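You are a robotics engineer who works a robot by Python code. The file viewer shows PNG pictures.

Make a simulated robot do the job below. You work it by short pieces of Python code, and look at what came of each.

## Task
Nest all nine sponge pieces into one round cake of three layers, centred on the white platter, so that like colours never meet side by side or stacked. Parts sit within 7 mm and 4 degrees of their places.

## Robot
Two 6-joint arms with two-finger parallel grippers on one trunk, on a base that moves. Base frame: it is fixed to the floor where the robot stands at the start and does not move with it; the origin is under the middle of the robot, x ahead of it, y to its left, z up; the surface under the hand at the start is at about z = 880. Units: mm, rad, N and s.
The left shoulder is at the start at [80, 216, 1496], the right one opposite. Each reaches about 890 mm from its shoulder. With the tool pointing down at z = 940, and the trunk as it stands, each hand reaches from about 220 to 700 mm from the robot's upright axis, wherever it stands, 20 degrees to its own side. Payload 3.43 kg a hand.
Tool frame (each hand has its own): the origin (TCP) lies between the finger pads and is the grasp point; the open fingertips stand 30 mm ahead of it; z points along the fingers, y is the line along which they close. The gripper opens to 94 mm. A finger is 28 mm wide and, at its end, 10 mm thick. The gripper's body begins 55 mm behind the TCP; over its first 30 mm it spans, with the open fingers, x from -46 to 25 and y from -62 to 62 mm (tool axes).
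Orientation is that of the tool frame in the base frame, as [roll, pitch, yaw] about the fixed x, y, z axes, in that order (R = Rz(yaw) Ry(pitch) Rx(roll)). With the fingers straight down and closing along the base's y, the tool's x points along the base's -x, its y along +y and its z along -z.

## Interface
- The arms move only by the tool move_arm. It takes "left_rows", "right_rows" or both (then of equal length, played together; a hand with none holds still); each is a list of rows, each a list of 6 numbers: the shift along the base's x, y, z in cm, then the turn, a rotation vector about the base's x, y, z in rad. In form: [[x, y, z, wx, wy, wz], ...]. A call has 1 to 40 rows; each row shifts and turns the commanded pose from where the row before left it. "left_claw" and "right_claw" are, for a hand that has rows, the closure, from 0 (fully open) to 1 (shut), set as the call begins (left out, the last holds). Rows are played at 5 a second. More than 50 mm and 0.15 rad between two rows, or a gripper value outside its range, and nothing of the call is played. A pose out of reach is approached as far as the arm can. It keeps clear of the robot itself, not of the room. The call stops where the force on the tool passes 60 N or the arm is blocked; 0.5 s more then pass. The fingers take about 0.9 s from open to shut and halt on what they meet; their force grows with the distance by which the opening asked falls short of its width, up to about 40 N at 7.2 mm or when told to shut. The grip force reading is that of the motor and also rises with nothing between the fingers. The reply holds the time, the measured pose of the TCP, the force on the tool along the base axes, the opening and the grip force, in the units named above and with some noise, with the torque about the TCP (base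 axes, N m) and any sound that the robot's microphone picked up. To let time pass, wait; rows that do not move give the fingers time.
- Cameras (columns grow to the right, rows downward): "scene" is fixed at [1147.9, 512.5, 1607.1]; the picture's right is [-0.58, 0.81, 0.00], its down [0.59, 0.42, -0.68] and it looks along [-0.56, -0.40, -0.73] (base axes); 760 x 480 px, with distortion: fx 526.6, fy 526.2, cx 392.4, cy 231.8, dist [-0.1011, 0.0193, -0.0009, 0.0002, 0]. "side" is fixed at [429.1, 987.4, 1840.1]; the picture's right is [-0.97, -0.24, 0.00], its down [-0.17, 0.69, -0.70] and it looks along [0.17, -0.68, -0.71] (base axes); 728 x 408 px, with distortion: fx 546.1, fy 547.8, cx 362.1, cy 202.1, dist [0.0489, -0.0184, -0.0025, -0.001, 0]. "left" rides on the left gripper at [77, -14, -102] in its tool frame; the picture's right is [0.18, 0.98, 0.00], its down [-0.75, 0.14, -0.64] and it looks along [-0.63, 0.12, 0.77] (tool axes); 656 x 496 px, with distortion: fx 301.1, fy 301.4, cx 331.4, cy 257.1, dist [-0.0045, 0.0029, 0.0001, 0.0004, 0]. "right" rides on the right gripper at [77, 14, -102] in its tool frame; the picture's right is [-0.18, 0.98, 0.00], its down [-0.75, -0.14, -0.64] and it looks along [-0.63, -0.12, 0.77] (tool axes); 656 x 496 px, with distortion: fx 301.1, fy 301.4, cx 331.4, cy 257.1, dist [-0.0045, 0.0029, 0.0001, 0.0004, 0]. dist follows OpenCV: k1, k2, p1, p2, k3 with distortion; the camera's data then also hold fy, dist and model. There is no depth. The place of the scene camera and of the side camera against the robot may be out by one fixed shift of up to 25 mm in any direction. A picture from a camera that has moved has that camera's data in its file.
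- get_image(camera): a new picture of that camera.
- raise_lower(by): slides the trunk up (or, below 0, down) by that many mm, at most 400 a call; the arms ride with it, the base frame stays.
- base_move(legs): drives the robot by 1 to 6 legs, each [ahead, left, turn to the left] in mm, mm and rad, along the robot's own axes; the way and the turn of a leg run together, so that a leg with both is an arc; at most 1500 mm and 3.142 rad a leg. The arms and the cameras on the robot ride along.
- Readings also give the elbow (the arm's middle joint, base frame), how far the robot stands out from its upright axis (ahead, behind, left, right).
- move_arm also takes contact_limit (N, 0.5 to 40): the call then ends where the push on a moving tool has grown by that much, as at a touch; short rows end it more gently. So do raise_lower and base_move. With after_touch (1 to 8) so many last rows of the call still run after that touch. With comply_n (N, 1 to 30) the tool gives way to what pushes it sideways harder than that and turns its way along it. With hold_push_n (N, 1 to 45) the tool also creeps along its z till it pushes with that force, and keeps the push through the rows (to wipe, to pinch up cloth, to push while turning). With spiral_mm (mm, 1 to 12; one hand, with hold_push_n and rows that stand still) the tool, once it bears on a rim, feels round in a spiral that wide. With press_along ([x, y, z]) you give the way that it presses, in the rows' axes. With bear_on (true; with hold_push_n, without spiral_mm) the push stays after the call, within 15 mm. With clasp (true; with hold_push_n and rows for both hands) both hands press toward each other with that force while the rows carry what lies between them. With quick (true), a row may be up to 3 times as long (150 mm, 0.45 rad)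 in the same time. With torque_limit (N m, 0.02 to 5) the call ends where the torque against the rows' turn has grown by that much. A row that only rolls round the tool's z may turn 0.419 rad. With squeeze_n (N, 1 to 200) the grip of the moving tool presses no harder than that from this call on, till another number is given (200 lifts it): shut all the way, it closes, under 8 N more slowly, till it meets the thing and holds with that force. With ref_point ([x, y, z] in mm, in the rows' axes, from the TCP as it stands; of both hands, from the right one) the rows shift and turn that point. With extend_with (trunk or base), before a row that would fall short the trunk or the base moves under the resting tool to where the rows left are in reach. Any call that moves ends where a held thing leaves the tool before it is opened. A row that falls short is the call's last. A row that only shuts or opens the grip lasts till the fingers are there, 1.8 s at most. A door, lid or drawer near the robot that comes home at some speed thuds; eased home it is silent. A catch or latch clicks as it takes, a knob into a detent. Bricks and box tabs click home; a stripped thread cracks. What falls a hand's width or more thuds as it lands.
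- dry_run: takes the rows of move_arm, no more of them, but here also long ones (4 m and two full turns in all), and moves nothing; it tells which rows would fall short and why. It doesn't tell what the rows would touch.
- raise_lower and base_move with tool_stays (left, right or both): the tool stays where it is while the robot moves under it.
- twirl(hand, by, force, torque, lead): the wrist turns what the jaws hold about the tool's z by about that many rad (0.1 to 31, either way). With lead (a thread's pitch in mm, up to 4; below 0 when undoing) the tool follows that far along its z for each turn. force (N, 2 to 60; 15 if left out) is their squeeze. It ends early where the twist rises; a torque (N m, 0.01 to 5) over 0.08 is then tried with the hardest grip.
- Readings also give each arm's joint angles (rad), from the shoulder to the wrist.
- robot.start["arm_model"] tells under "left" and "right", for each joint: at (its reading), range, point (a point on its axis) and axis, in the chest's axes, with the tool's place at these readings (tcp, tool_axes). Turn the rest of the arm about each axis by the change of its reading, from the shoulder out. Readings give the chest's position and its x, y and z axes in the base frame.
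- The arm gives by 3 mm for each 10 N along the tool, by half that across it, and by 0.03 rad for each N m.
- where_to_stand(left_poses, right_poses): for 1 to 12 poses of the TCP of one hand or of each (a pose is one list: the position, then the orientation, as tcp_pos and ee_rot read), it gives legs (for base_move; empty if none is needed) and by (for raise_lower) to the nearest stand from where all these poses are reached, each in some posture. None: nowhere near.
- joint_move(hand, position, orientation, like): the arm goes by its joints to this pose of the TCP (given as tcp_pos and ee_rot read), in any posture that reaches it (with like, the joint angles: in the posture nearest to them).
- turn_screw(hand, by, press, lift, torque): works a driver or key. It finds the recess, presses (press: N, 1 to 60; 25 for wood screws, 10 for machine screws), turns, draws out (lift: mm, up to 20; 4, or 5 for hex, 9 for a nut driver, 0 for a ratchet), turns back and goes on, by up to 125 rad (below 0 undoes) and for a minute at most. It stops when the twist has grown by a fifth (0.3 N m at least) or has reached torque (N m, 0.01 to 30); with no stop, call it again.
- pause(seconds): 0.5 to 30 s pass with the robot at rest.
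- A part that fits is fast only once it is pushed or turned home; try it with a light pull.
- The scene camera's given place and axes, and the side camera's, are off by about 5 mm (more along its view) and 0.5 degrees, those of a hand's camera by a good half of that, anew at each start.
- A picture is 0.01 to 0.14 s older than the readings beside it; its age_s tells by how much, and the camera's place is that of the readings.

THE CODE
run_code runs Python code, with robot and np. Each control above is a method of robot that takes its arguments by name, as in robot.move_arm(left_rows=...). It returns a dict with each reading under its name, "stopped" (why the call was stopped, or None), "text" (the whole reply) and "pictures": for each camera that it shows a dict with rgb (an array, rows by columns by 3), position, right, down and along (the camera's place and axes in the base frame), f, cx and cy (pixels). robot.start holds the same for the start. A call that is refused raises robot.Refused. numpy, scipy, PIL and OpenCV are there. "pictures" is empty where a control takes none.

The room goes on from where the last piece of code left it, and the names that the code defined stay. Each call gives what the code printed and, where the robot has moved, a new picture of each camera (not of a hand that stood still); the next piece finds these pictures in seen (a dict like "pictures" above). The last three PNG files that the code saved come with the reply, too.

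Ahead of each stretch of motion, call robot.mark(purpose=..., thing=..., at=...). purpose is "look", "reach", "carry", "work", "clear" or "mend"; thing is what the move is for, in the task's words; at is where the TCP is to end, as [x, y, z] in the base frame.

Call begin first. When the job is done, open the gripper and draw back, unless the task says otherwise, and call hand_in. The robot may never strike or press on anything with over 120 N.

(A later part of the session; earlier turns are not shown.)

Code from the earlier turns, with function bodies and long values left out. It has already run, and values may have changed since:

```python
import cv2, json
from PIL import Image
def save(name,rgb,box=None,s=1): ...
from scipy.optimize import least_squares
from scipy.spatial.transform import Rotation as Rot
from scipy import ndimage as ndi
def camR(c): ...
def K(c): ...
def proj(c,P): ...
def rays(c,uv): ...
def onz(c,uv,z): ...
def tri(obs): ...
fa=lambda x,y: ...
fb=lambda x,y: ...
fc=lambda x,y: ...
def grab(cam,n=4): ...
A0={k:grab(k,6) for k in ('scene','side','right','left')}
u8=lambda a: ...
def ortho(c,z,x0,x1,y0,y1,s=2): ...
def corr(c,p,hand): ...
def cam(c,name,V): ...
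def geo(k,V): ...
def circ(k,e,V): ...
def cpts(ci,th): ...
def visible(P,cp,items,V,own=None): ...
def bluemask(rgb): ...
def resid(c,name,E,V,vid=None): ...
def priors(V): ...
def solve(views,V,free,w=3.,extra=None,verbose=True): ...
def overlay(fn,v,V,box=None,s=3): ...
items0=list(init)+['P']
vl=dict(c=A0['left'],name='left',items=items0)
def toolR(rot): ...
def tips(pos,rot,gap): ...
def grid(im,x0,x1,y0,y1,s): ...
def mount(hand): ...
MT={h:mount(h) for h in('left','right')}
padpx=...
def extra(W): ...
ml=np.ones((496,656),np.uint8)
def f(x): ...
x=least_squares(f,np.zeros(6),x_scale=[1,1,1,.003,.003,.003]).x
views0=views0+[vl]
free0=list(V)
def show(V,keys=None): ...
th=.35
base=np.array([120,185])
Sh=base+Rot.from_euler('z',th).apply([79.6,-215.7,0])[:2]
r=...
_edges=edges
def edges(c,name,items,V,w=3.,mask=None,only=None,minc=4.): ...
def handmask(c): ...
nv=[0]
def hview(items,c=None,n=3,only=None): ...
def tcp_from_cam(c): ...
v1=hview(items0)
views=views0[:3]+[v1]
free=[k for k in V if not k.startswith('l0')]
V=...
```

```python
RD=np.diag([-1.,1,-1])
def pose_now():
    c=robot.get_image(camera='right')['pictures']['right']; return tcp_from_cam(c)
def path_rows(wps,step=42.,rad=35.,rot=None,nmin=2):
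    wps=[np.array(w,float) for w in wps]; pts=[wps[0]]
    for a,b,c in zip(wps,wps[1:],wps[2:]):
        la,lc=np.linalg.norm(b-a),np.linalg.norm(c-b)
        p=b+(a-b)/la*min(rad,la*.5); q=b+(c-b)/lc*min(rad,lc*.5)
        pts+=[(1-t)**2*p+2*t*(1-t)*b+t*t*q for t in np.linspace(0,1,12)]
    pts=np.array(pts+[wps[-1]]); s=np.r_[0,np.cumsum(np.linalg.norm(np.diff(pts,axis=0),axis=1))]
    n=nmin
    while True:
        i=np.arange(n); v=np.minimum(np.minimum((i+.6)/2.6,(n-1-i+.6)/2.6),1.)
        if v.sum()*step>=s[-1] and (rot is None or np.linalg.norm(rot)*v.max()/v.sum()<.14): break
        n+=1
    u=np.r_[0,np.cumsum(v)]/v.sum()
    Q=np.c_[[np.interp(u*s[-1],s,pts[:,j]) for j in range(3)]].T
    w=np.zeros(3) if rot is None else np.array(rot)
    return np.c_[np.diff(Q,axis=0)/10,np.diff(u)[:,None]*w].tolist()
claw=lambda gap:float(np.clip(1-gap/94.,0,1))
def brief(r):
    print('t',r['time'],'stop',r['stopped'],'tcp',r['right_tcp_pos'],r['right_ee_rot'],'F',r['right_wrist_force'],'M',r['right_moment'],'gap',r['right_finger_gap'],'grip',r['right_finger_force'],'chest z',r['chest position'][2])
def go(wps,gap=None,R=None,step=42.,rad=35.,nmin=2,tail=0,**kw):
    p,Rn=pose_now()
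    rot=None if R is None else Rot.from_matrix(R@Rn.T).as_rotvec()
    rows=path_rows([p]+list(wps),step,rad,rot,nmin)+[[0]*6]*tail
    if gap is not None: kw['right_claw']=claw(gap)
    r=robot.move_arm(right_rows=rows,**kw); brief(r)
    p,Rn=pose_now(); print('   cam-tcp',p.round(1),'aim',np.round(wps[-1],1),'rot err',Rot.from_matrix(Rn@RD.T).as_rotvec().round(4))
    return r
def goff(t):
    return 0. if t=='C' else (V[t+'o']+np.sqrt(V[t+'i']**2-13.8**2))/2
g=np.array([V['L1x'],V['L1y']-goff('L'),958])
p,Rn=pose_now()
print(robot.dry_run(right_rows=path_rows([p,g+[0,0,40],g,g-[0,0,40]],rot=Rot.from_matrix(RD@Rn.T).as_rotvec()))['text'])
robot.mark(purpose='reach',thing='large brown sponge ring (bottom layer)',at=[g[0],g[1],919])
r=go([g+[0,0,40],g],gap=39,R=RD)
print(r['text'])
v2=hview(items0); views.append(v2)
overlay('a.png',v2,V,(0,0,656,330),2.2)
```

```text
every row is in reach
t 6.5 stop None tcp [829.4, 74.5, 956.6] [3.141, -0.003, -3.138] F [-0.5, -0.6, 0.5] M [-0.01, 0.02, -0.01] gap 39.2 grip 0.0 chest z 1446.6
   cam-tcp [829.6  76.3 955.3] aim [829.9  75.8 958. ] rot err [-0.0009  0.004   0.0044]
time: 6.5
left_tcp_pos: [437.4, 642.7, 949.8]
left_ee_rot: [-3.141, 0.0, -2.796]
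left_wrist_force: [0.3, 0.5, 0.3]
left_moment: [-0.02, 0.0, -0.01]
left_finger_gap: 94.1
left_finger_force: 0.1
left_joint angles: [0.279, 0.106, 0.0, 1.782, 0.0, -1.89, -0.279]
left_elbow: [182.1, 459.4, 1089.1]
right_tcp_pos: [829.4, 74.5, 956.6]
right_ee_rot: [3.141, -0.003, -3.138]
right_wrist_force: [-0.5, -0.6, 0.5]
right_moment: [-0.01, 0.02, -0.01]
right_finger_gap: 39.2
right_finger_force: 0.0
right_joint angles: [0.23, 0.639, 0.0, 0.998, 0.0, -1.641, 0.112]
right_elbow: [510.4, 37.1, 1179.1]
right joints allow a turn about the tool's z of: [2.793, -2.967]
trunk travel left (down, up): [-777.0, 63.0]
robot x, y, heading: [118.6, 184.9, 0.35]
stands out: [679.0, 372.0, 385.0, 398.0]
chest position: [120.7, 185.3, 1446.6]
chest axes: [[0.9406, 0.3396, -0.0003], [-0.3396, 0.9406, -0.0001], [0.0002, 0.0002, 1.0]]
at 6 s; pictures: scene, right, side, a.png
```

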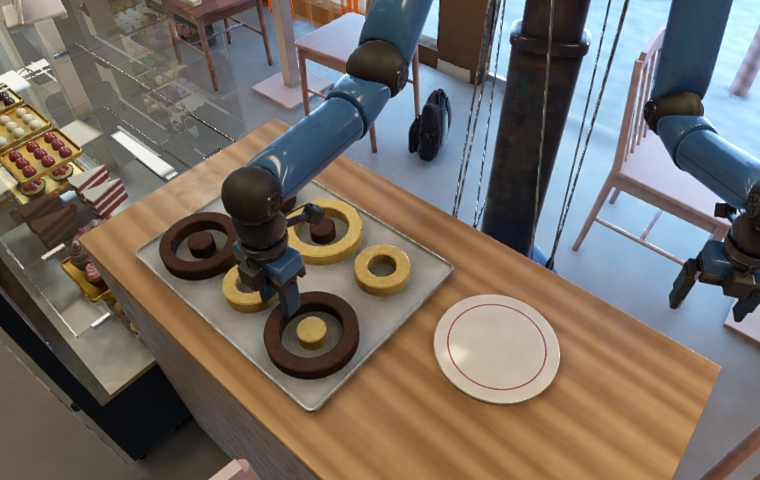

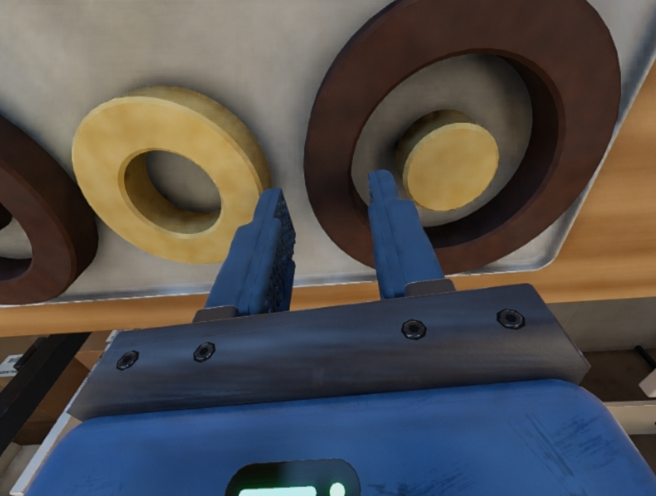

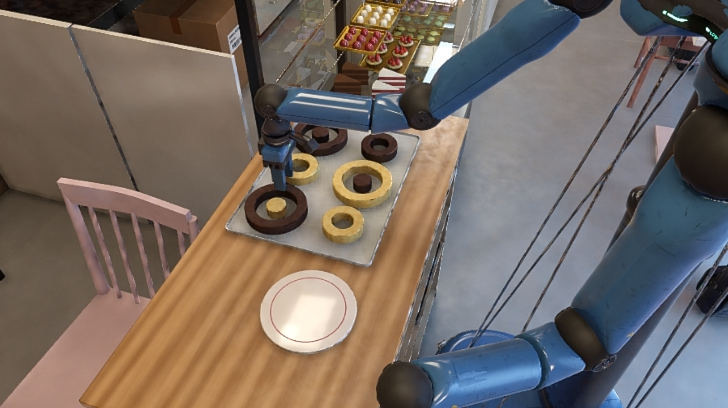

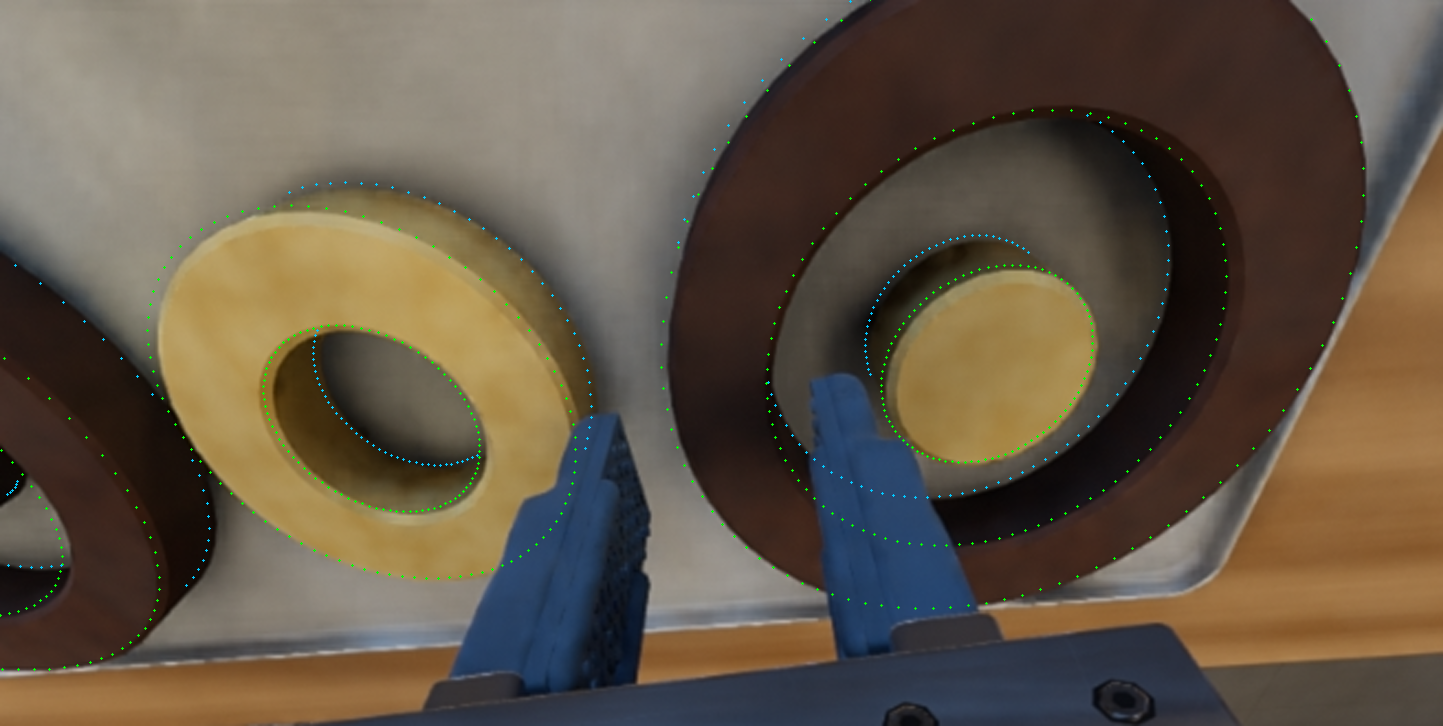

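```python
V.update(ch=1.5,cb=1.5)
def epts(k,e,V,th,cp):
    ci=circ(k,e,V); P=cpts(ci,th)
    if k=='P': return P
    n=np.c_[np.cos(th),np.sin(th),0*th]*(1 if e[1]=='o' else -1); u=np.array([0,0,1. if e[0]=='t' else -1.]); c=V['ch' if e[0]=='t' else 'cb']
    d=cp-P; a=(d*n).sum(1); b=d@u
    if e[0]=='t': f=np.where(a>0,.5,np.where(a+b>0,0.,1.))
    else: f=np.where(a+b>0,1.,0.)
    P=P-c*f[:,None]*n-c*(1-f)[:,None]*u
    if k+'a' in V:
        x,y,zb,zt,_,_=geo(k,V); o=np.array([x,y,zb])
        P=Rot.from_rotvec([V[k+'a']/100,V[k+'b']/100,0]).apply(P-o)+o
    return P
def edges(c,name,items,V,w=3.,mask=None,only=None,minc=4.,vid=None):
    cc=cam(c,name,V); img=c['rgb'].astype(np.float32); H,W=img.shape[:2]; out=[]
    if mask is None: mask=bluemask(img)
    cp=cc['position']
    for k in (only or items):
        es=['r','o'] if k=='P' else (['to','bo'] if k[0]=='C' else ['to','bo','ti','bi'])
        for e in es:
            ci=circ(k,e,V); n=int(max(48,ci[3]*1.3)); th=np.linspace(0,2*np.pi,n,endpoint=False)
            Pn=cpts(ci,th); ok=visible(Pn,cp,items,V,k); P=epts(k,e,V,th,cp)
            ok&=((P-cp)@cc['along']>20)
            uv=proj(cc,P); tg=proj(cc,cpts(ci,th+.01))-proj(cc,Pn); tg/=np.linalg.norm(tg,axis=1)[:,None]; nr=np.c_[tg[:,1],-tg[:,0]]
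            facing=((cp[:2]-P[:,:2])*np.c_[np.cos(th),np.sin(th)]).sum(1)*(-1 if e[-1]=='i' else 1)>0
            if k!='P':
                e2=('b' if e[0]=='t' else 't')+e[1]; P2=epts(k,e2,V,th,cp)
                sep=np.abs(((proj(cc,P2)-uv)*nr).sum(1))
                ok&=~(facing&(sep<w+1.5))
                if e[0]=='b': ok&=facing
                else: ok&=~(facing&(np.linalg.norm(P-cp,axis=1)<300))
            elif e=='o': ok&=~facing
            ok&=(uv[:,0]>6)&(uv[:,0]<W-7)&(uv[:,1]>6)&(uv[:,1]<H-7)
            idx=np.array([i for i in np.where(ok)[0] if not mask[int(uv[i,1]),int(uv[i,0])]],int)
            if len(idx)<3: continue
            s=np.arange(-w-1.5,w+1.51,.25)
            q=uv[idx,None,None]+s[None,:,None,None]*nr[idx,None,None]+np.array([-1,0,1])[None,None,:,None]*tg[idx,None,None]
            pr=np.stack([ndi.map_coordinates(img[...,ch],[q[...,1],q[...,0]],order=1,mode='nearest') for ch in range(3)],-1).mean(2)
            if k=='P' and e=='r': G=-ndi.gaussian_filter1d(pr[...,1],2,axis=1); G=G-G.min(1)[:,None]
            else: G=np.linalg.norm(ndi.gaussian_filter1d(pr,2,axis=1,order=1),axis=2)*4
            T=[];U=[];N=[]
            for i,g in zip(idx,G):
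                j=6+np.argmax(g[6:-6])
                if j in(6,len(s)-7) or g[j]<minc: continue
                dj=.5*(g[j-1]-g[j+1])/(g[j-1]-2*g[j]+g[j+1]-1e-9)
                T.append(th[i]);U.append(uv[i]+(s[j]+dj*.25)*nr[i]);N.append(nr[i])
            if len(T)>2: out.append((k,e,np.array(T),np.array(U),np.array(N)))
    return out
def vcam(c,name,V,vid):
    cc=cam(c,name,V)
    if vid and vid+'_0' in V: cc=corr(cc,np.array([V[f'{vid}_{i}'] for i in range(6)]),False)
    return cc
def resid(c,name,E,V,vid=None):
    cc=vcam(c,name,V,vid)
    if not E: return np.zeros(0)
    P=np.vstack([epts(k,e,V,T,c['position']) for k,e,T,U,N in E]);U=np.vstack([x[3] for x in E]);N=np.vstack([x[4] for x in E])
    return ((proj(cc,P)-U)*N).sum(1)
def overlay(fn,v,V,box=None,s=3,gam=1.):
    c=v['c'];cc=vcam(c,v['name'],V,v.get('id'));img=u8(255*(c['rgb']/255.)**gam);H,W=img.shape[:2]
    box=box or (0,0,W,H)
    im=cv2.resize(np.ascontiguousarray(img[box[1]:box[3],box[0]:box[2]]),None,fx=s,fy=s,interpolation=cv2.INTER_CUBIC)
    for k in v['items']:
        for e in (['r','o'] if k=='P' else (['to','bo'] if k[0]=='C' else ['to','bo','ti','bi'])):
            th=np.linspace(0,2*np.pi,90);P=epts(k,e,V,th,cc['position']); ok=visible(cpts(circ(k,e,V),th),cc['position'],v['items'],V,k)&((P-cc['position'])@cc['along']>20)
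            for u in proj(cc,P)[ok]:
                if abs(u).max()<3000: cv2.circle(im,(int(round((u[0]-box[0]+.5)*s-.5)),int(round((u[1]-box[1]+.5)*s-.5))),1,((255,0,255) if 'h' in k else (0,255,0)) if e[0]!='b' else (0,200,255),-1)
    Image.fromarray(im).save(fn)
free=[k for k in V if not k.startswith('l0')]
for w in (5,3,2): V=solve(views,V,free,w,extra)
show(V);print([[round(float(V[f'{a}_{i}']),4) for i in range(6)] for a in('r0','v1','v2') ]);print(extra(V).round(1))
overlay('a.png',v2,V,(0,0,656,330),2.2)
print([pose_now()[0].round(1) for i in range(3)], seen['right']['position'], v2['c']['poss'])
```

```text
scene 1141 0.12 | side 717 0.13 | right 779 0.12 | right 426 0.15 | right 272 0.14 | 
scene 1299 0.12 | side 1178 0.13 | right 883 0.11 | right 411 0.14 | right 275 0.14 | 
scene 1362 0.12 | side 1272 0.13 | right 923 0.11 | right 423 0.13 | right 271 0.13 | 
{'scene0': -23.0, 'scene1': -5.6, 'scene2': 2.6, 'scene3': -0.0017, 'scene4': 0.0, 'scene5': -0.0012, 'side0': -18.5, 'side1': -7.9, 'side2': 5.2, 'side3': 0.0025, 'side4': 0.002, 'side5': -0.0016, 'left0': 3.5, 'left1': -1.2, 'left2': -0.6, 'left3': -0.0001, 'left4': -0.0012, 'left5': -0.0022, 'right0': 0.9, 'right1': 0.0256, 'right2': 5.6, 'right3': 0.0012, 'right4': -0.0041, 'right5': 0.0041, 'Lo': 74.8, 'Li': 50.5, 'Mo': 48.9, 'Mi': 25.2, 'Co': 23.6, 'h': 26.6, 'zt': 879.3, 'zp': 883.9, 'Pr': 77.9, 'Po': 99.4, 'Px': 672.3, 'Py': 385.7, 'L1x': 830.8, 'L1y': 138.1, 'L2x': 649.5, 'L2y': 4.8, 'L3x': 807.8, 'L3y': -155.5, 'C2x': 830.7, 'C2y': 138.1, 'C1x': 649.5, 'C1y': 4.9, 'C3x': 807.9, 'C3y': -155.6, 'M2x': 638.0, 'M2y': -141.9, 'M3x': 819.3, 'M3y': -8.6, 'M1x': 661.1, 'M1y': 151.6, 'padw': 13.5, 'padz': 29.8, 'ch': -0.1, 'cb': 2.5}
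[[0.528, -0.0775, -0.0126, 0.0004, 0.0003, -0.0005], [-0.0674, 0.5475, -0.1459, -0.0001, -0.0011, -0.0002], [-0.4457, -0.4652, 0.1558, -0.0002, 0.0006, 0.0001]]
[-1.  -0.5  0.1 -0.6  0.1  0.4 -0.   0.2 -0.   0.   0.2 -0.1  0.2  2.1
  0.3  0.2 -0.7 -2.2]
[array([829.6,  76.3, 955.3]), array([829.6,  76.3, 955.3]), array([829.6,  76.3, 955.3])] [ 753.1   90.3 1057.2] [array([ 753.1,   90.3, 1057.2]), array([ 753.1,   90.3, 1057.2]), array([ 753.1,   90.3, 1057.2])]
at 6 s; pictures: a.png
```

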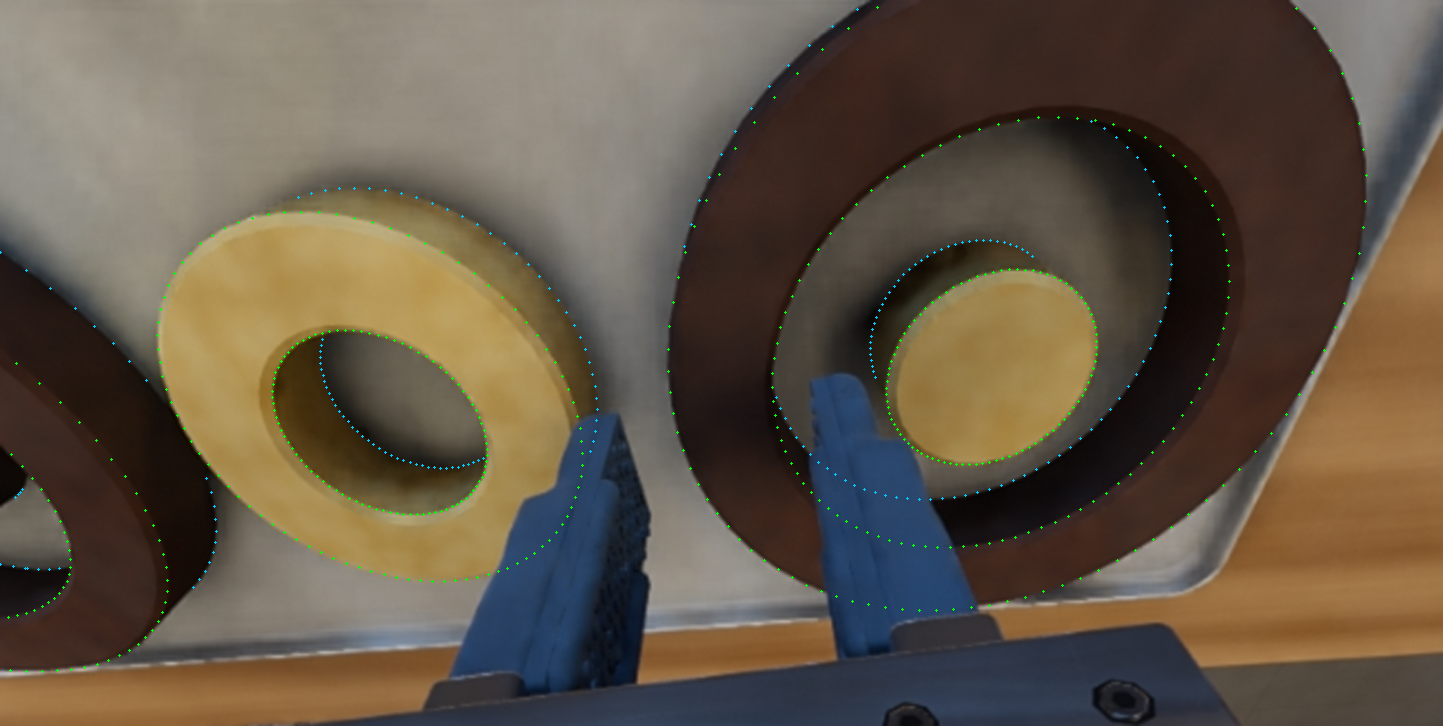

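```python
V.update(ch=2.,cb=2.,h=28.,zt=879.9)
free=[k for k in V if not k.startswith('l0') and k not in('ch','cb')]
for w in (2,): V=solve(views,V,free,w,extra)
show(V,['Lo','Li','Mo','Mi','Co','h','zt','zp','Px','Py','L1x','L1y'])
g=np.array([V['L1x'],V['L1y']-goff('L'),919.])
r=go([g],R=RD,step=18)
if not r['stopped'] and abs(r['right_wrist_force'][2])<3:
    v3=hview(items0); views.append(v3)
    r=robot.move_arm(right_rows=[[0]*6],right_claw=1,squeeze_n=12); brief(r)
    v4=hview(items0)
    if 21<r['right_finger_gap']<30:
        robot.mark(purpose='carry',thing='large brown sponge ring (bottom layer)',at=[V['Px'],V['Py']-goff('L'),922])
        r=go([g+[0,0,48]],step=25)
        v5=hview([k for k in items0 if k!='L1'])
        overlay('b.png',v5,V,(0,0,656,330),2.2)
    overlay('a.png',v4,V,(0,0,656,330),2.2)
```

```text
scene 1365 0.17 | side 1281 0.17 | right 909 0.28 | right 407 0.23 | right 276 0.34 | 
{'Lo': 75.3, 'Li': 50.0, 'Mo': 49.4, 'Mi': 24.6, 'Co': 24.1, 'h': 26.2, 'zt': 880.6, 'zp': 884.0, 'Px': 671.9, 'Py': 385.5, 'L1x': 830.5, 'L1y': 137.9}
t 7.8 stop None tcp [830.4, 75.5, 920.5] [3.135, 0.004, 3.136] F [-0.3, 1.3, 0.1] M [0.02, -0.03, 0.0] gap 39.2 grip 0.1 chest z 1446.6
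   cam-tcp [830.7  76.5 919.1] aim [830.5  76.3 919. ] rot err [ 0.0056 -0.0027 -0.0065]
t 10.0 stop None tcp [830.5, 75.9, 920.6] [3.141, 0.002, 3.135] F [-1.0, 0.4, -0.1] M [-0.06, 0.0, 0.02] gap 25.4 grip 10.8 chest z 1445.9
t 11.4 stop None tcp [831.4, 75.1, 969.4] [3.141, 0.002, 3.135] F [0.0, -0.2, -1.4] M [-0.08, 0.02, 0.01] gap 25.4 grip 11.7 chest z 1445.9
   cam-tcp [830.1  76.3 969.2] aim [830.5  76.3 967. ] rot err [-0.0004 -0.0012 -0.0044]
at 11 s; pictures: scene, right, side, b.png, a.png
```

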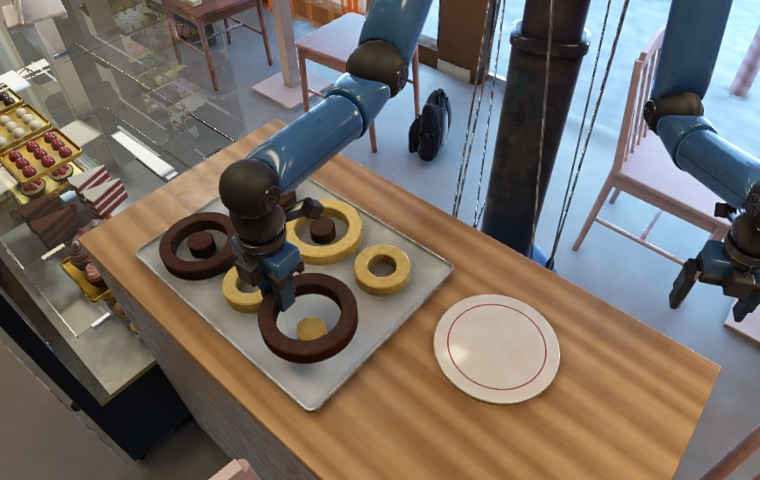

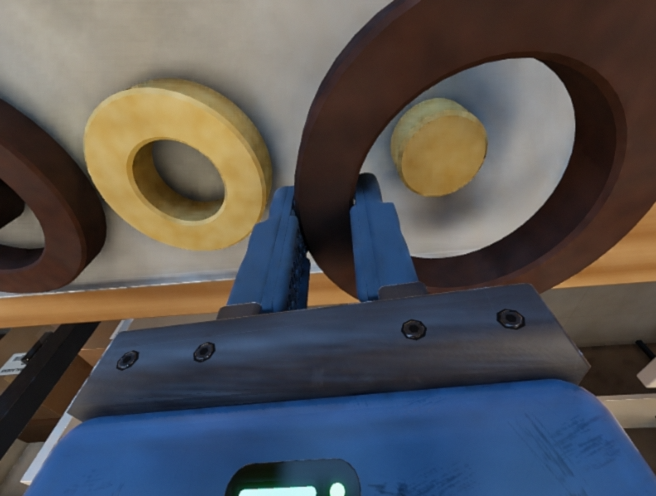

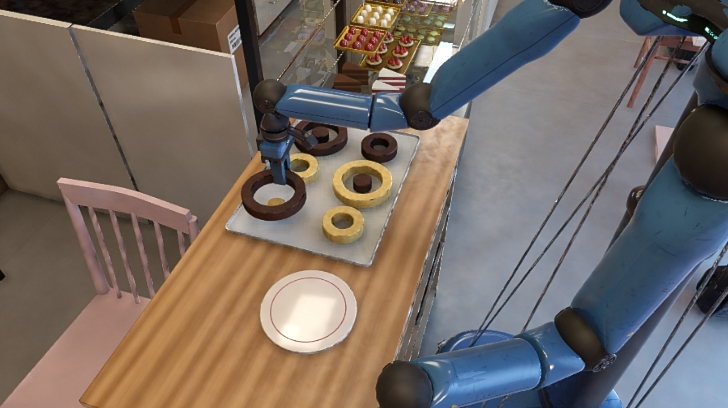

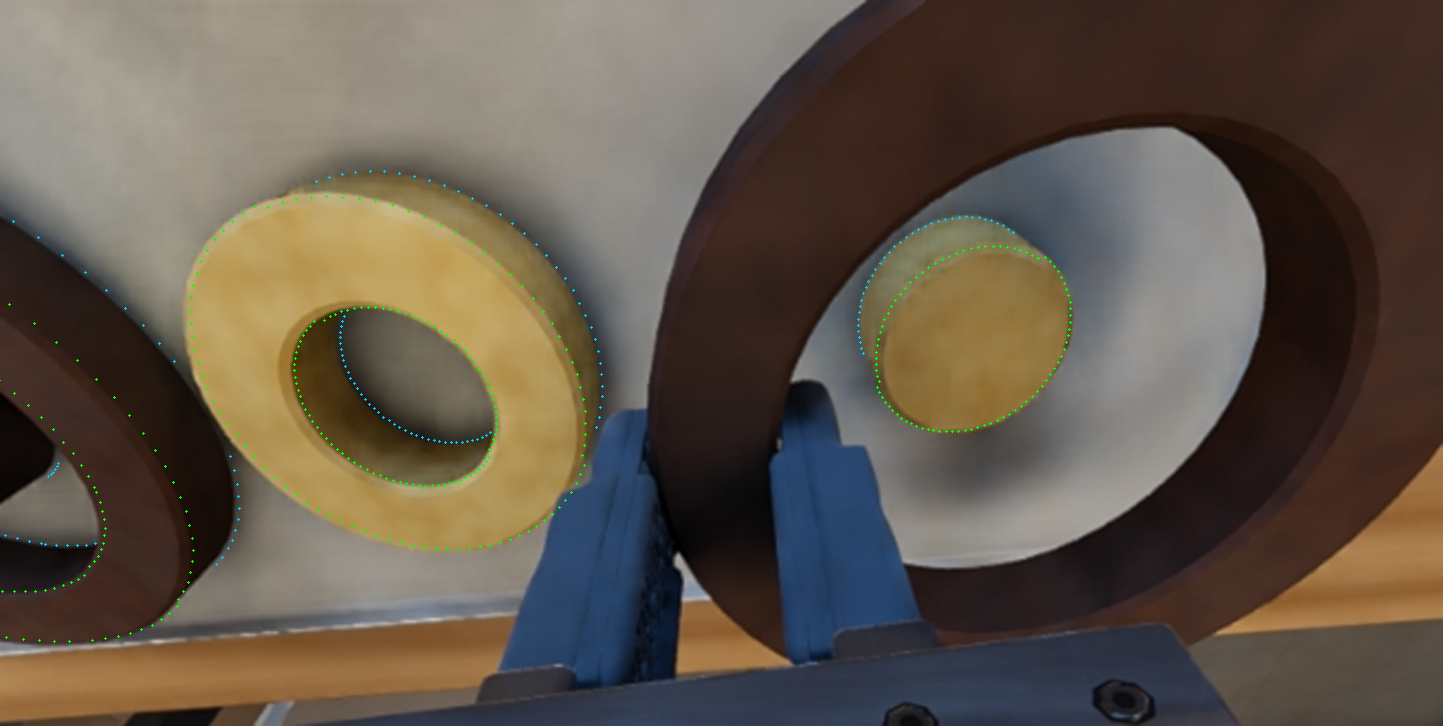

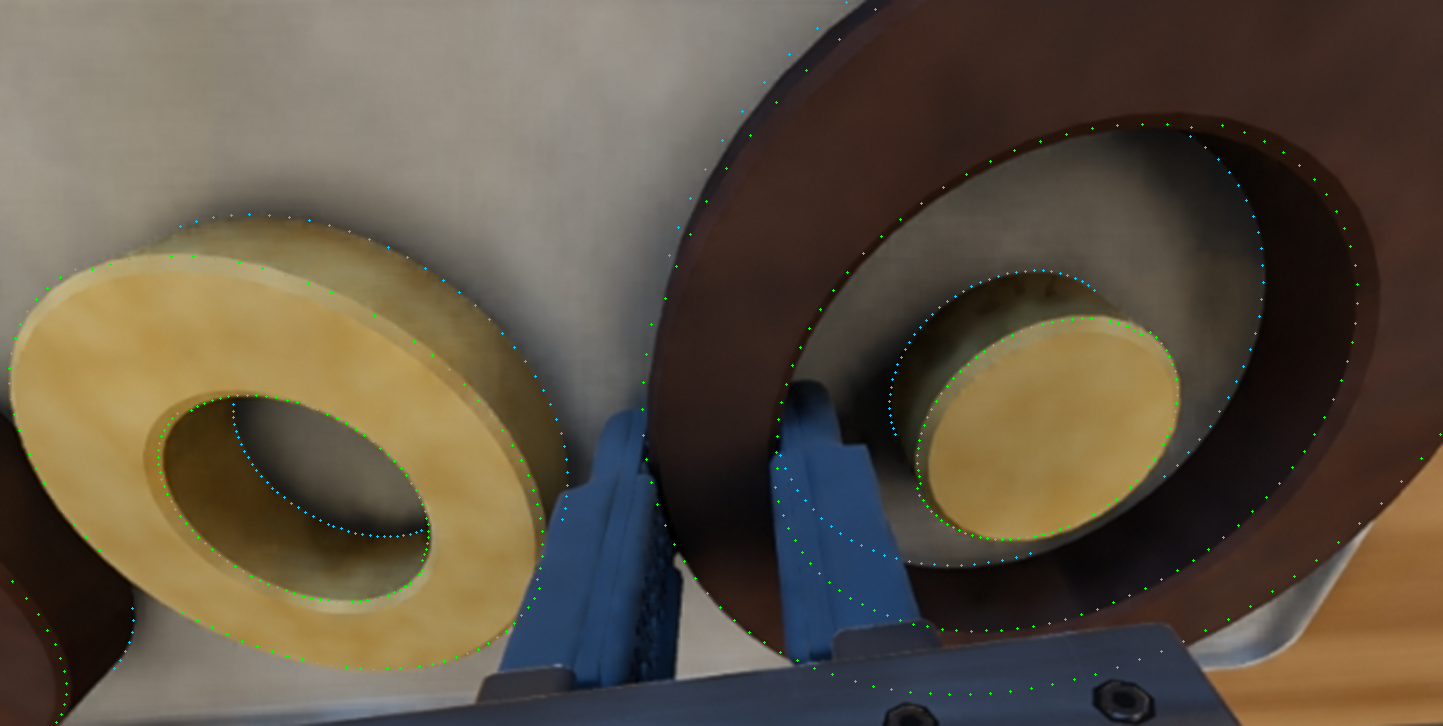

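```python
def epts(k,e,V,th,cp):
    ci=circ(k,e,V); P=cpts(ci,th)
    if k=='P': return P
    n=np.c_[np.cos(th),np.sin(th),0*th]*(1 if e[1]=='o' else -1); u=np.array([0,0,1. if e[0]=='t' else -1.]); c=V['ch' if e[0]=='t' else 'cb']
    d=cp-P; a=(d*n).sum(1); b=d@u
    if e[0]=='t': f=np.where(a+b>0,0.,1.)
    else: f=np.where(a+b>0,1.,0.)
    P=P-c*f[:,None]*n-c*(1-f)[:,None]*u
    if k+'a' in V:
        x,y,zb,zt,_,_=geo(k,V); o=np.array([x,y,zb])
        P=Rot.from_rotvec([V[k+'a']/100,V[k+'b']/100,0]).apply(P-o)+o
    return P
free=[k for k in V if k[:2] not in('l0','v4','v5') and k not in('ch',)]
for w in (4,2.5,2): V=solve(views,V,free,w,extra)
show(V)
t=np.array([V['Px'],V['Py']-goff('L'),945.])
r=go([[t[0],t[1],969],t],rad=24)
v6=hview(['P','M1','C2'])
overlay('a.png',v6,V,(0,0,656,330),2.2)
```

```text
scene 1187 0.13 | side 1000 0.14 | right 807 0.11 | right 401 0.13 | right 265 0.13 | right 197 0.14 | 
scene 1291 0.12 | side 1194 0.13 | right 902 0.12 | right 414 0.13 | right 269 0.13 | right 194 0.13 | 
scene 1334 0.12 | side 1245 0.13 | right 917 0.12 | right 417 0.13 | right 246 0.13 | right 189 0.13 | 
{'scene0': -23.2, 'scene1': -5.7, 'scene2': 2.1, 'scene3': -0.0019, 'scene4': -0.0002, 'scene5': -0.0013, 'side0': -18.5, 'side1': -7.9, 'side2': 4.6, 'side3': 0.0023, 'side4': 0.0018, 'side5': -0.0016, 'left0': 3.5, 'left1': -1.2, 'left2': -0.6, 'left3': -0.0001, 'left4': -0.0012, 'left5': -0.0022, 'right0': 0.9, 'right1': 0.096, 'right2': 5.6, 'right3': 0.0007, 'right4': -0.0039, 'right5': 0.0044, 'Lo': 74.8, 'Li': 50.5, 'Mo': 48.9, 'Mi': 25.1, 'Co': 23.7, 'h': 28.4, 'zt': 879.5, 'zp': 883.8, 'Pr': 77.9, 'Po': 99.4, 'Px': 672.1, 'Py': 385.7, 'L1x': 830.5, 'L1y': 138.1, 'L2x': 649.2, 'L2y': 4.9, 'L3x': 807.4, 'L3y': -155.3, 'C2x': 830.5, 'C2y': 138.2, 'C1x':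 649.3, 'C1y': 5.0, 'C3x': 807.5, 'C3y': -155.4, 'M2x': 637.7, 'M2y': -141.7, 'M3x': 818.9, 'M3y': -8.5, 'M1x': 660.8, 'M1y': 151.7, 'padw': 13.5, 'padz': 29.8, 'ch': 2.0, 'cb': 2.3}
t 13.8 stop None tcp [671.6, 323.5, 944.9] [3.141, 0.002, 3.135] F [0.7, 0.3, -0.7] M [-0.11, -0.02, 0.03] gap 25.4 grip 11.3 chest z 1445.9
   cam-tcp [672.4 325.1 945.5] aim [672.1 324.  945. ] rot err [ 0.0015 -0.0024 -0.0046]
at 14 s; pictures: scene, right, side, a.png
```

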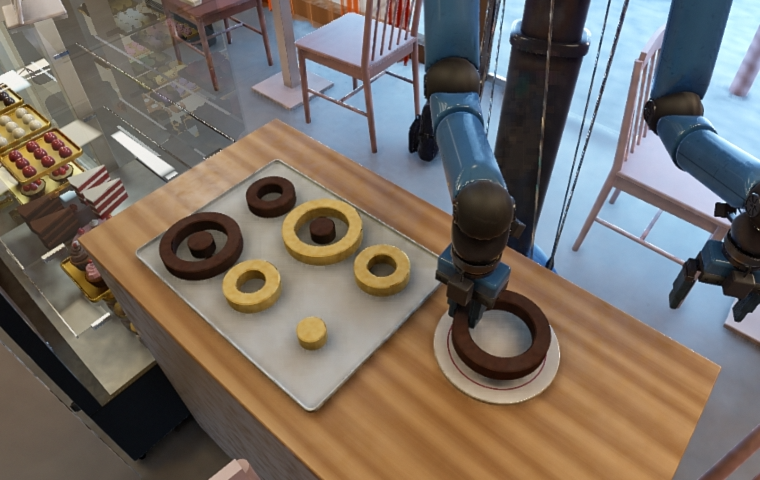

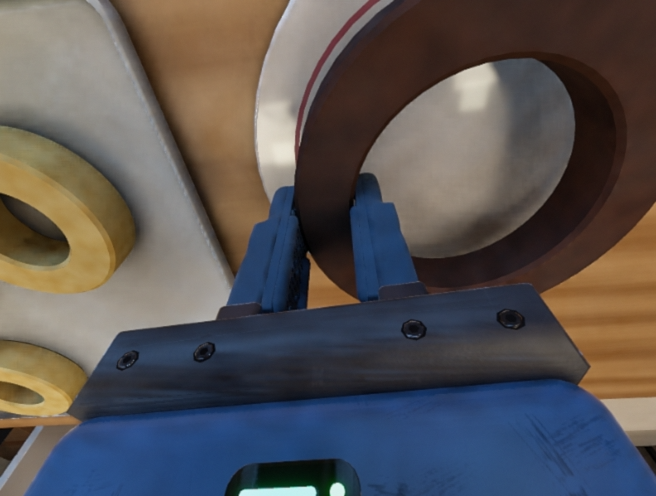

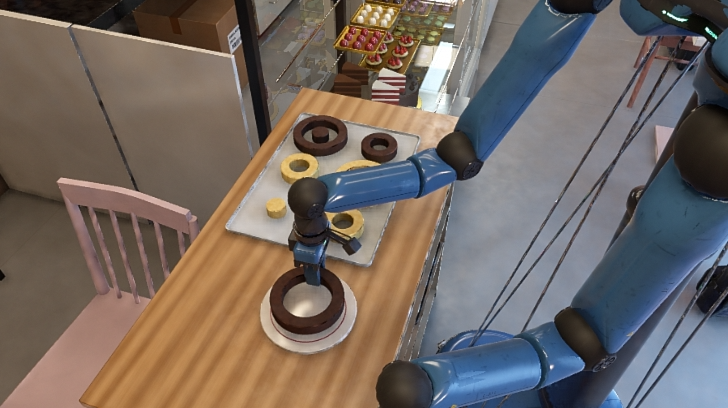

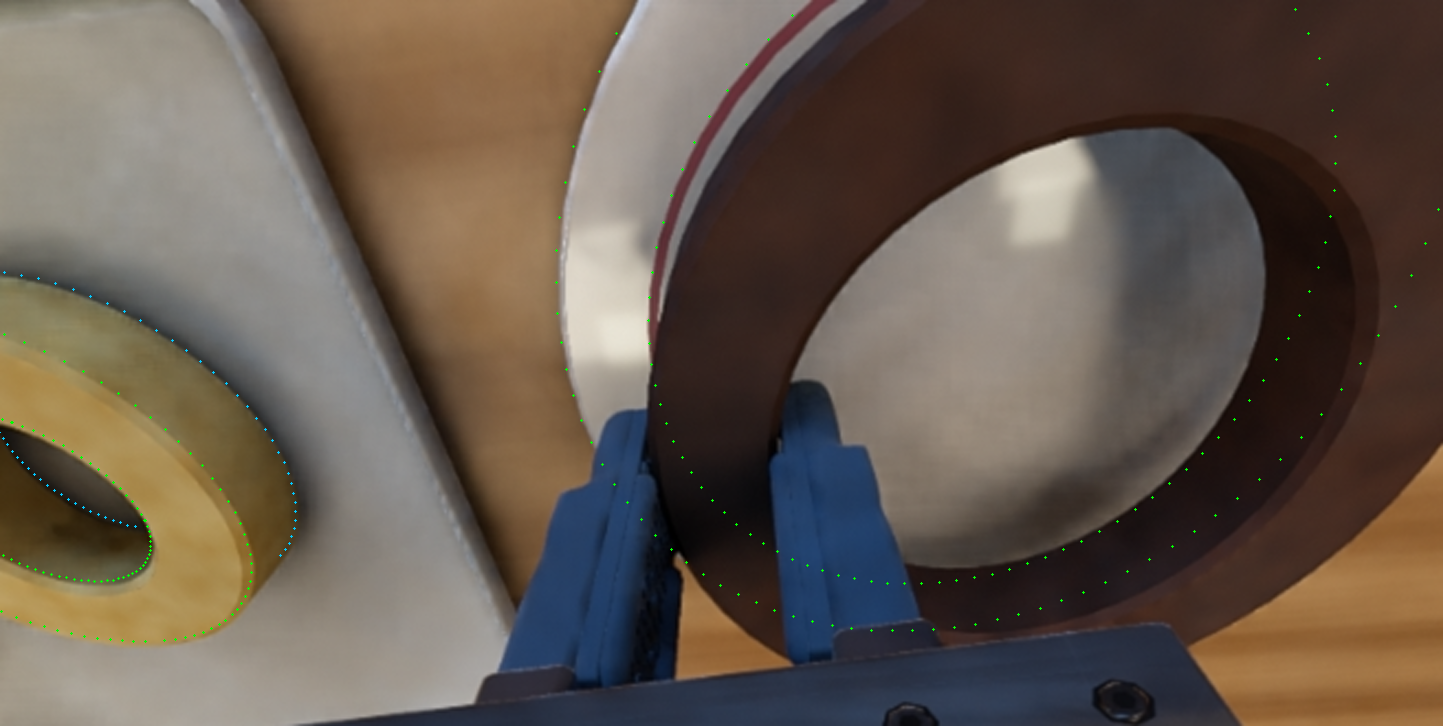

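```python
import itertools
state={'r':r}
_brief=brief
def brief(r): state['r']=r; _brief(r)
def armmask(c,name):
    cc=cam(c,name,V); p,R=pose_now(); gap=state['r']['right_finger_gap']; m=np.zeros(c['rgb'].shape[:2],np.uint8)
    bx=lambda a,b,c_:np.array(list(itertools.product(a,b,c_)),float)
    L=[bx((-15,15),(s*(gap/2-1),s*(gap/2+11)),(31,10))@R.T+p for s in(-1,1)]+[bx((-15,15),(s*(gap/2-2),s*(gap/2+17)),(12,-60))@R.T+p for s in(-1,1)]
    if name!='right':
        L+=[bx((-47,26),(-63,63),(-54,-120))@R.T+p,bx((-42,42),(-42,42),(-120,-250))@R.T+p,bx((20,100),(-5,35),(-90,-140))@R.T+p]
        el=np.array(state['r']['right_elbow']); b=bx((-40,40),(-40,40),(-40,40))
        L+=[np.vstack([b+el,b+p+[0,0,205]]),np.vstack([b+el,b+[269,10,1446]])]
    for P in L: cv2.fillConvexPoly(m,cv2.convexHull(proj(cc,P).round().astype(np.int32)),1)
    return ndi.binary_dilation(m,iterations=3)
def allviews(items,only=None):
    v=hview(items,only=only); v['mask']=v['mask']|armmask(v['c'],'right'); out=[v]
    for n in('scene','side'):
        c=grab(n,3); out.append(dict(c=c,name=n,items=list(items),mask=armmask(c,n),only=only))
    return out
def montage(vs,fn='b.png',at=None):
    ims=[]
    for v in vs[1:]:
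        u=proj(cam(v['c'],v['name'],V),at if at is not None else [V['Px'],V['Py'],925])[0].astype(int); hw=75 if v['name']=='scene' else 60
        H,W=v['c']['rgb'].shape[:2]; u[1]=min(u[1],H-hw)
        overlay('/tmp/t.png',v,V,(u[0]-hw,u[1]-hw,u[0]+hw,u[1]+hw),300/hw); ims.append(np.array(Image.open('/tmp/t.png')))
    Image.fromarray(np.hstack(ims)).save(fn)
static=[k for k in items0 if k!='L1']
def measure_held(t,dz,tilt=True):
    global V
    p,R=pose_now(); k=t+'h'; q=p+R@[0,goff(t),dz]
    V.update({k+'x':q[0],k+'y':q[1],k+'z':q[2],k+'a':0.,k+'b':0.})
    vs=allviews(static+[k])
    fr=[k+a for a in('xyzab' if tilt else 'xyz')]+[f"{vs[0]['id']}_{i}" for i in range(6)]
    ex=lambda W:[(W[k+'z']-q[2])/1.5,W[k+'a']/2,W[k+'b']/2]
    W=V
    for w in(5,3,2): W=solve(vs[:1],W,fr,w,ex,verbose=False)
    print('hand cam only',[round(float(W[k+a]),1) for a in 'xyzab'],'view shift',[round(float(W[f"{vs[0]['id']}_{i}"]),1) for i in range(3)])
    for w in(3,2): W=solve(vs,W,fr,w,ex,verbose=(w==2))
    V=W
    print('all cams     ',[round(float(W[k+a]),1) for a in 'xyzab'],'by arm',q.round(1))
    overlay('a.png',vs[0],V,(0,0,656,330),2.2,.8); montage(vs)
    return vs
vs=measure_held('L',919.8-V['zt']); print(V['Px'],V['Py'],V['zp'])
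```

```text
hand cam only [671.6, 386.4, 905.3, -0.2, -0.1] view shift [-0.6, -0.4, -0.6]
right 116 0.19 | scene 1176 0.15 | side 498 0.16 | 
all cams      [671.4, 386.1, 904.8, -0.2, 0.2] by arm [672.8 386.8 905.3]
672.0631055677476 385.6606940429886 883.8342686320194
at 14 s; pictures: a.png, t.png, b.png
```

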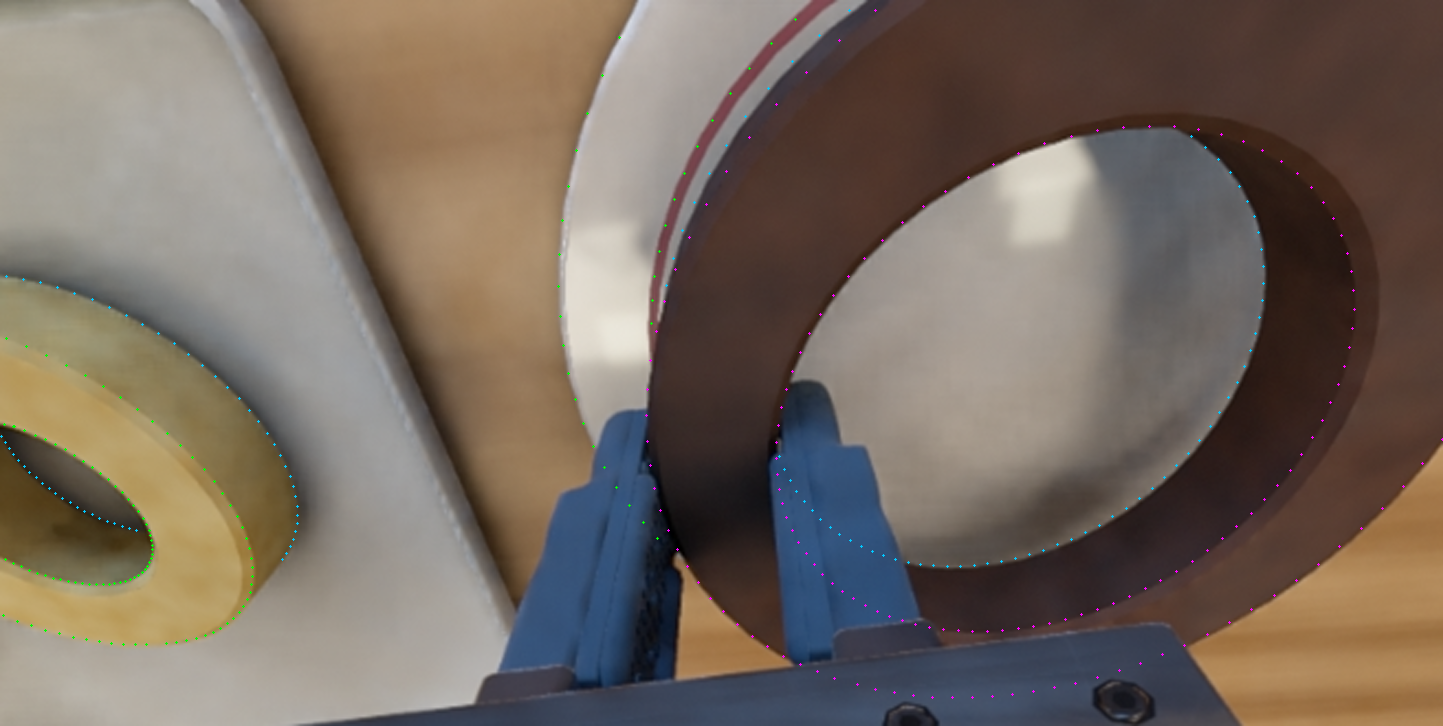

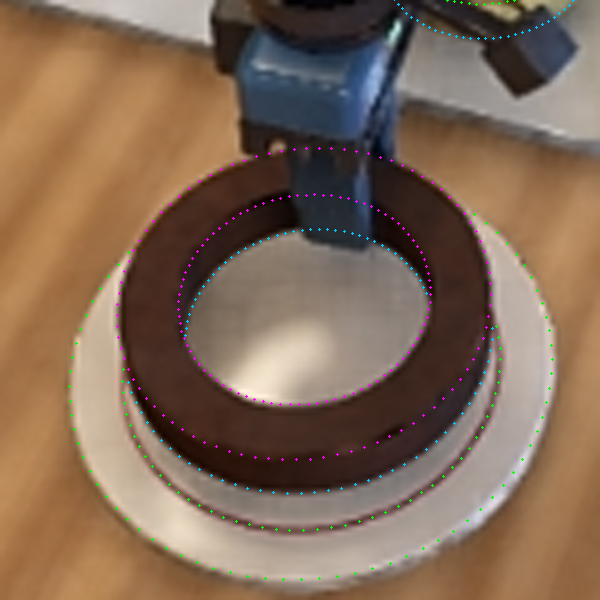

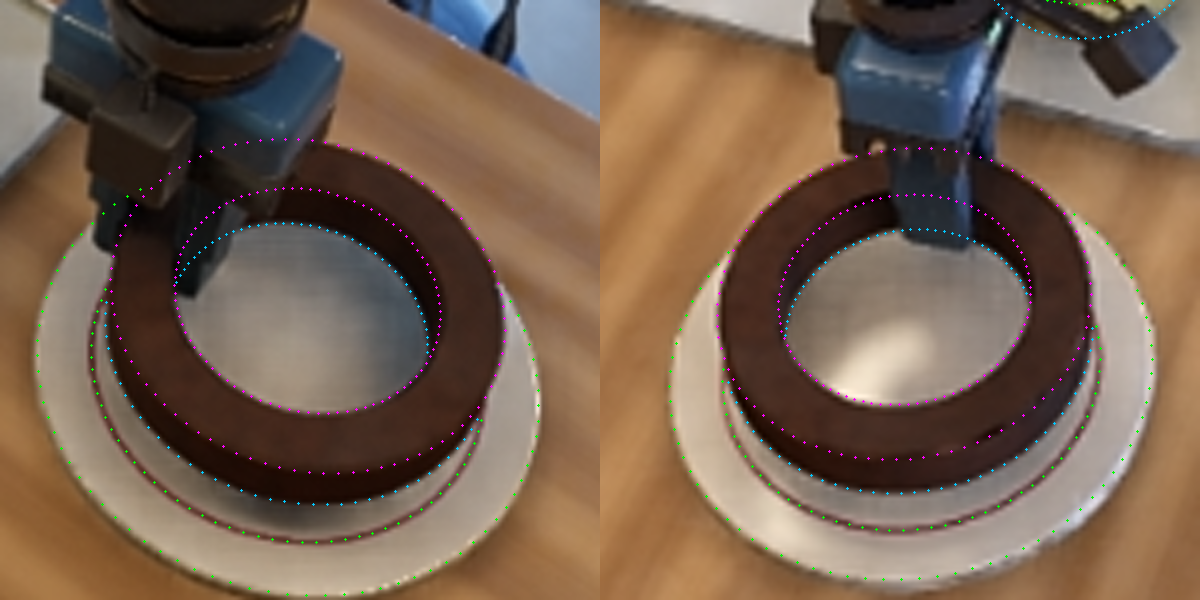

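```python
def lower(dx,dy,dz,over=3,limit=2.5,rot=(0,0,0)):
    # sideways correction in the first rows, slow at the end
    main=dz-2.; n=max(2,int(np.ceil(main/5.)))
    rows=[[0,0,-main/n/10,0,0,0] for i in range(n)]
    for i in range(2): rows[i][0]=dx/20;rows[i][1]=dy/20;rows[i][3:]=[a/2 for a in rot]
    rows+=[[0,0,-.1,0,0,0]]*int(2+over)
    r=robot.move_arm(right_rows=[[float(a) for a in x] for x in rows],contact_limit=limit); brief(r); print('   cam-tcp',pose_now()[0].round(1)); return r
r=lower(V['Px']-V['Lhx'],V['Py']-V['Lhy'],V['Lhz']-V['zp'],over=4)
print(r['text'])
```

```text
t 16.2 stop stopped in row 9 (right hand): the force on the tool changed by as much as was asked; the commanded pose now lies on the row's line, as far along as the tool got tcp [671.8, 322.8, 923.7] [3.141, 0.002, 3.135] F [-1.1, -0.2, -1.8] M [-0.05, 0.02, -0.04] gap 25.4 grip 11.3 chest z 1445.9
   cam-tcp [672.7 323.4 923.8]
time: 16.2
left_tcp_pos: [436.5, 643.2, 949.6]
left_ee_rot: [-3.141, 0.0, -2.796]
left_wrist_force: [0.0, 0.2, -0.5]
left_moment: [0.0, 0.0, 0.02]
left_finger_gap: 94.1
left_finger_force: 0.1
left_joint angles: [0.278, 0.108, 0.0, 1.784, 0.0, -1.892, -0.278]
left_elbow: [182.1, 459.4, 1089.1]
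right_tcp_pos: [671.8, 322.8, 923.7]
right_ee_rot: [3.141, 0.002, 3.135]
right_wrist_force: [-1.1, -0.2, -1.8]
right_moment: [-0.05, 0.02, -0.04]
right_finger_gap: 25.4
right_finger_force: 11.3
right_joint angles: [-0.314, 0.454, 0.0, 1.211, 0.0, -1.662, 0.665]
right_elbow: [422.0, 129.2, 1137.6]
right joints allow a turn about the tool's z of: [2.269, -3.665]
trunk travel left (down, up): [-778.0, 62.0]
robot x, y, heading: [118.6, 184.8, 0.35]
stands out: [616.0, 372.0, 384.0, 325.0]
chest position: [119.3, 184.4, 1445.9]
chest axes: [[0.9406, 0.3396, -0.0004], [-0.3396, 0.9406, 0.0], [0.0003, 0.0002, 1.0]]
stopped in row 9 (right hand): the force on the tool changed by as much as was asked; the commanded pose now lies on the row's line, as far along as the tool got
at 16 s; pictures: scene, right, side
```

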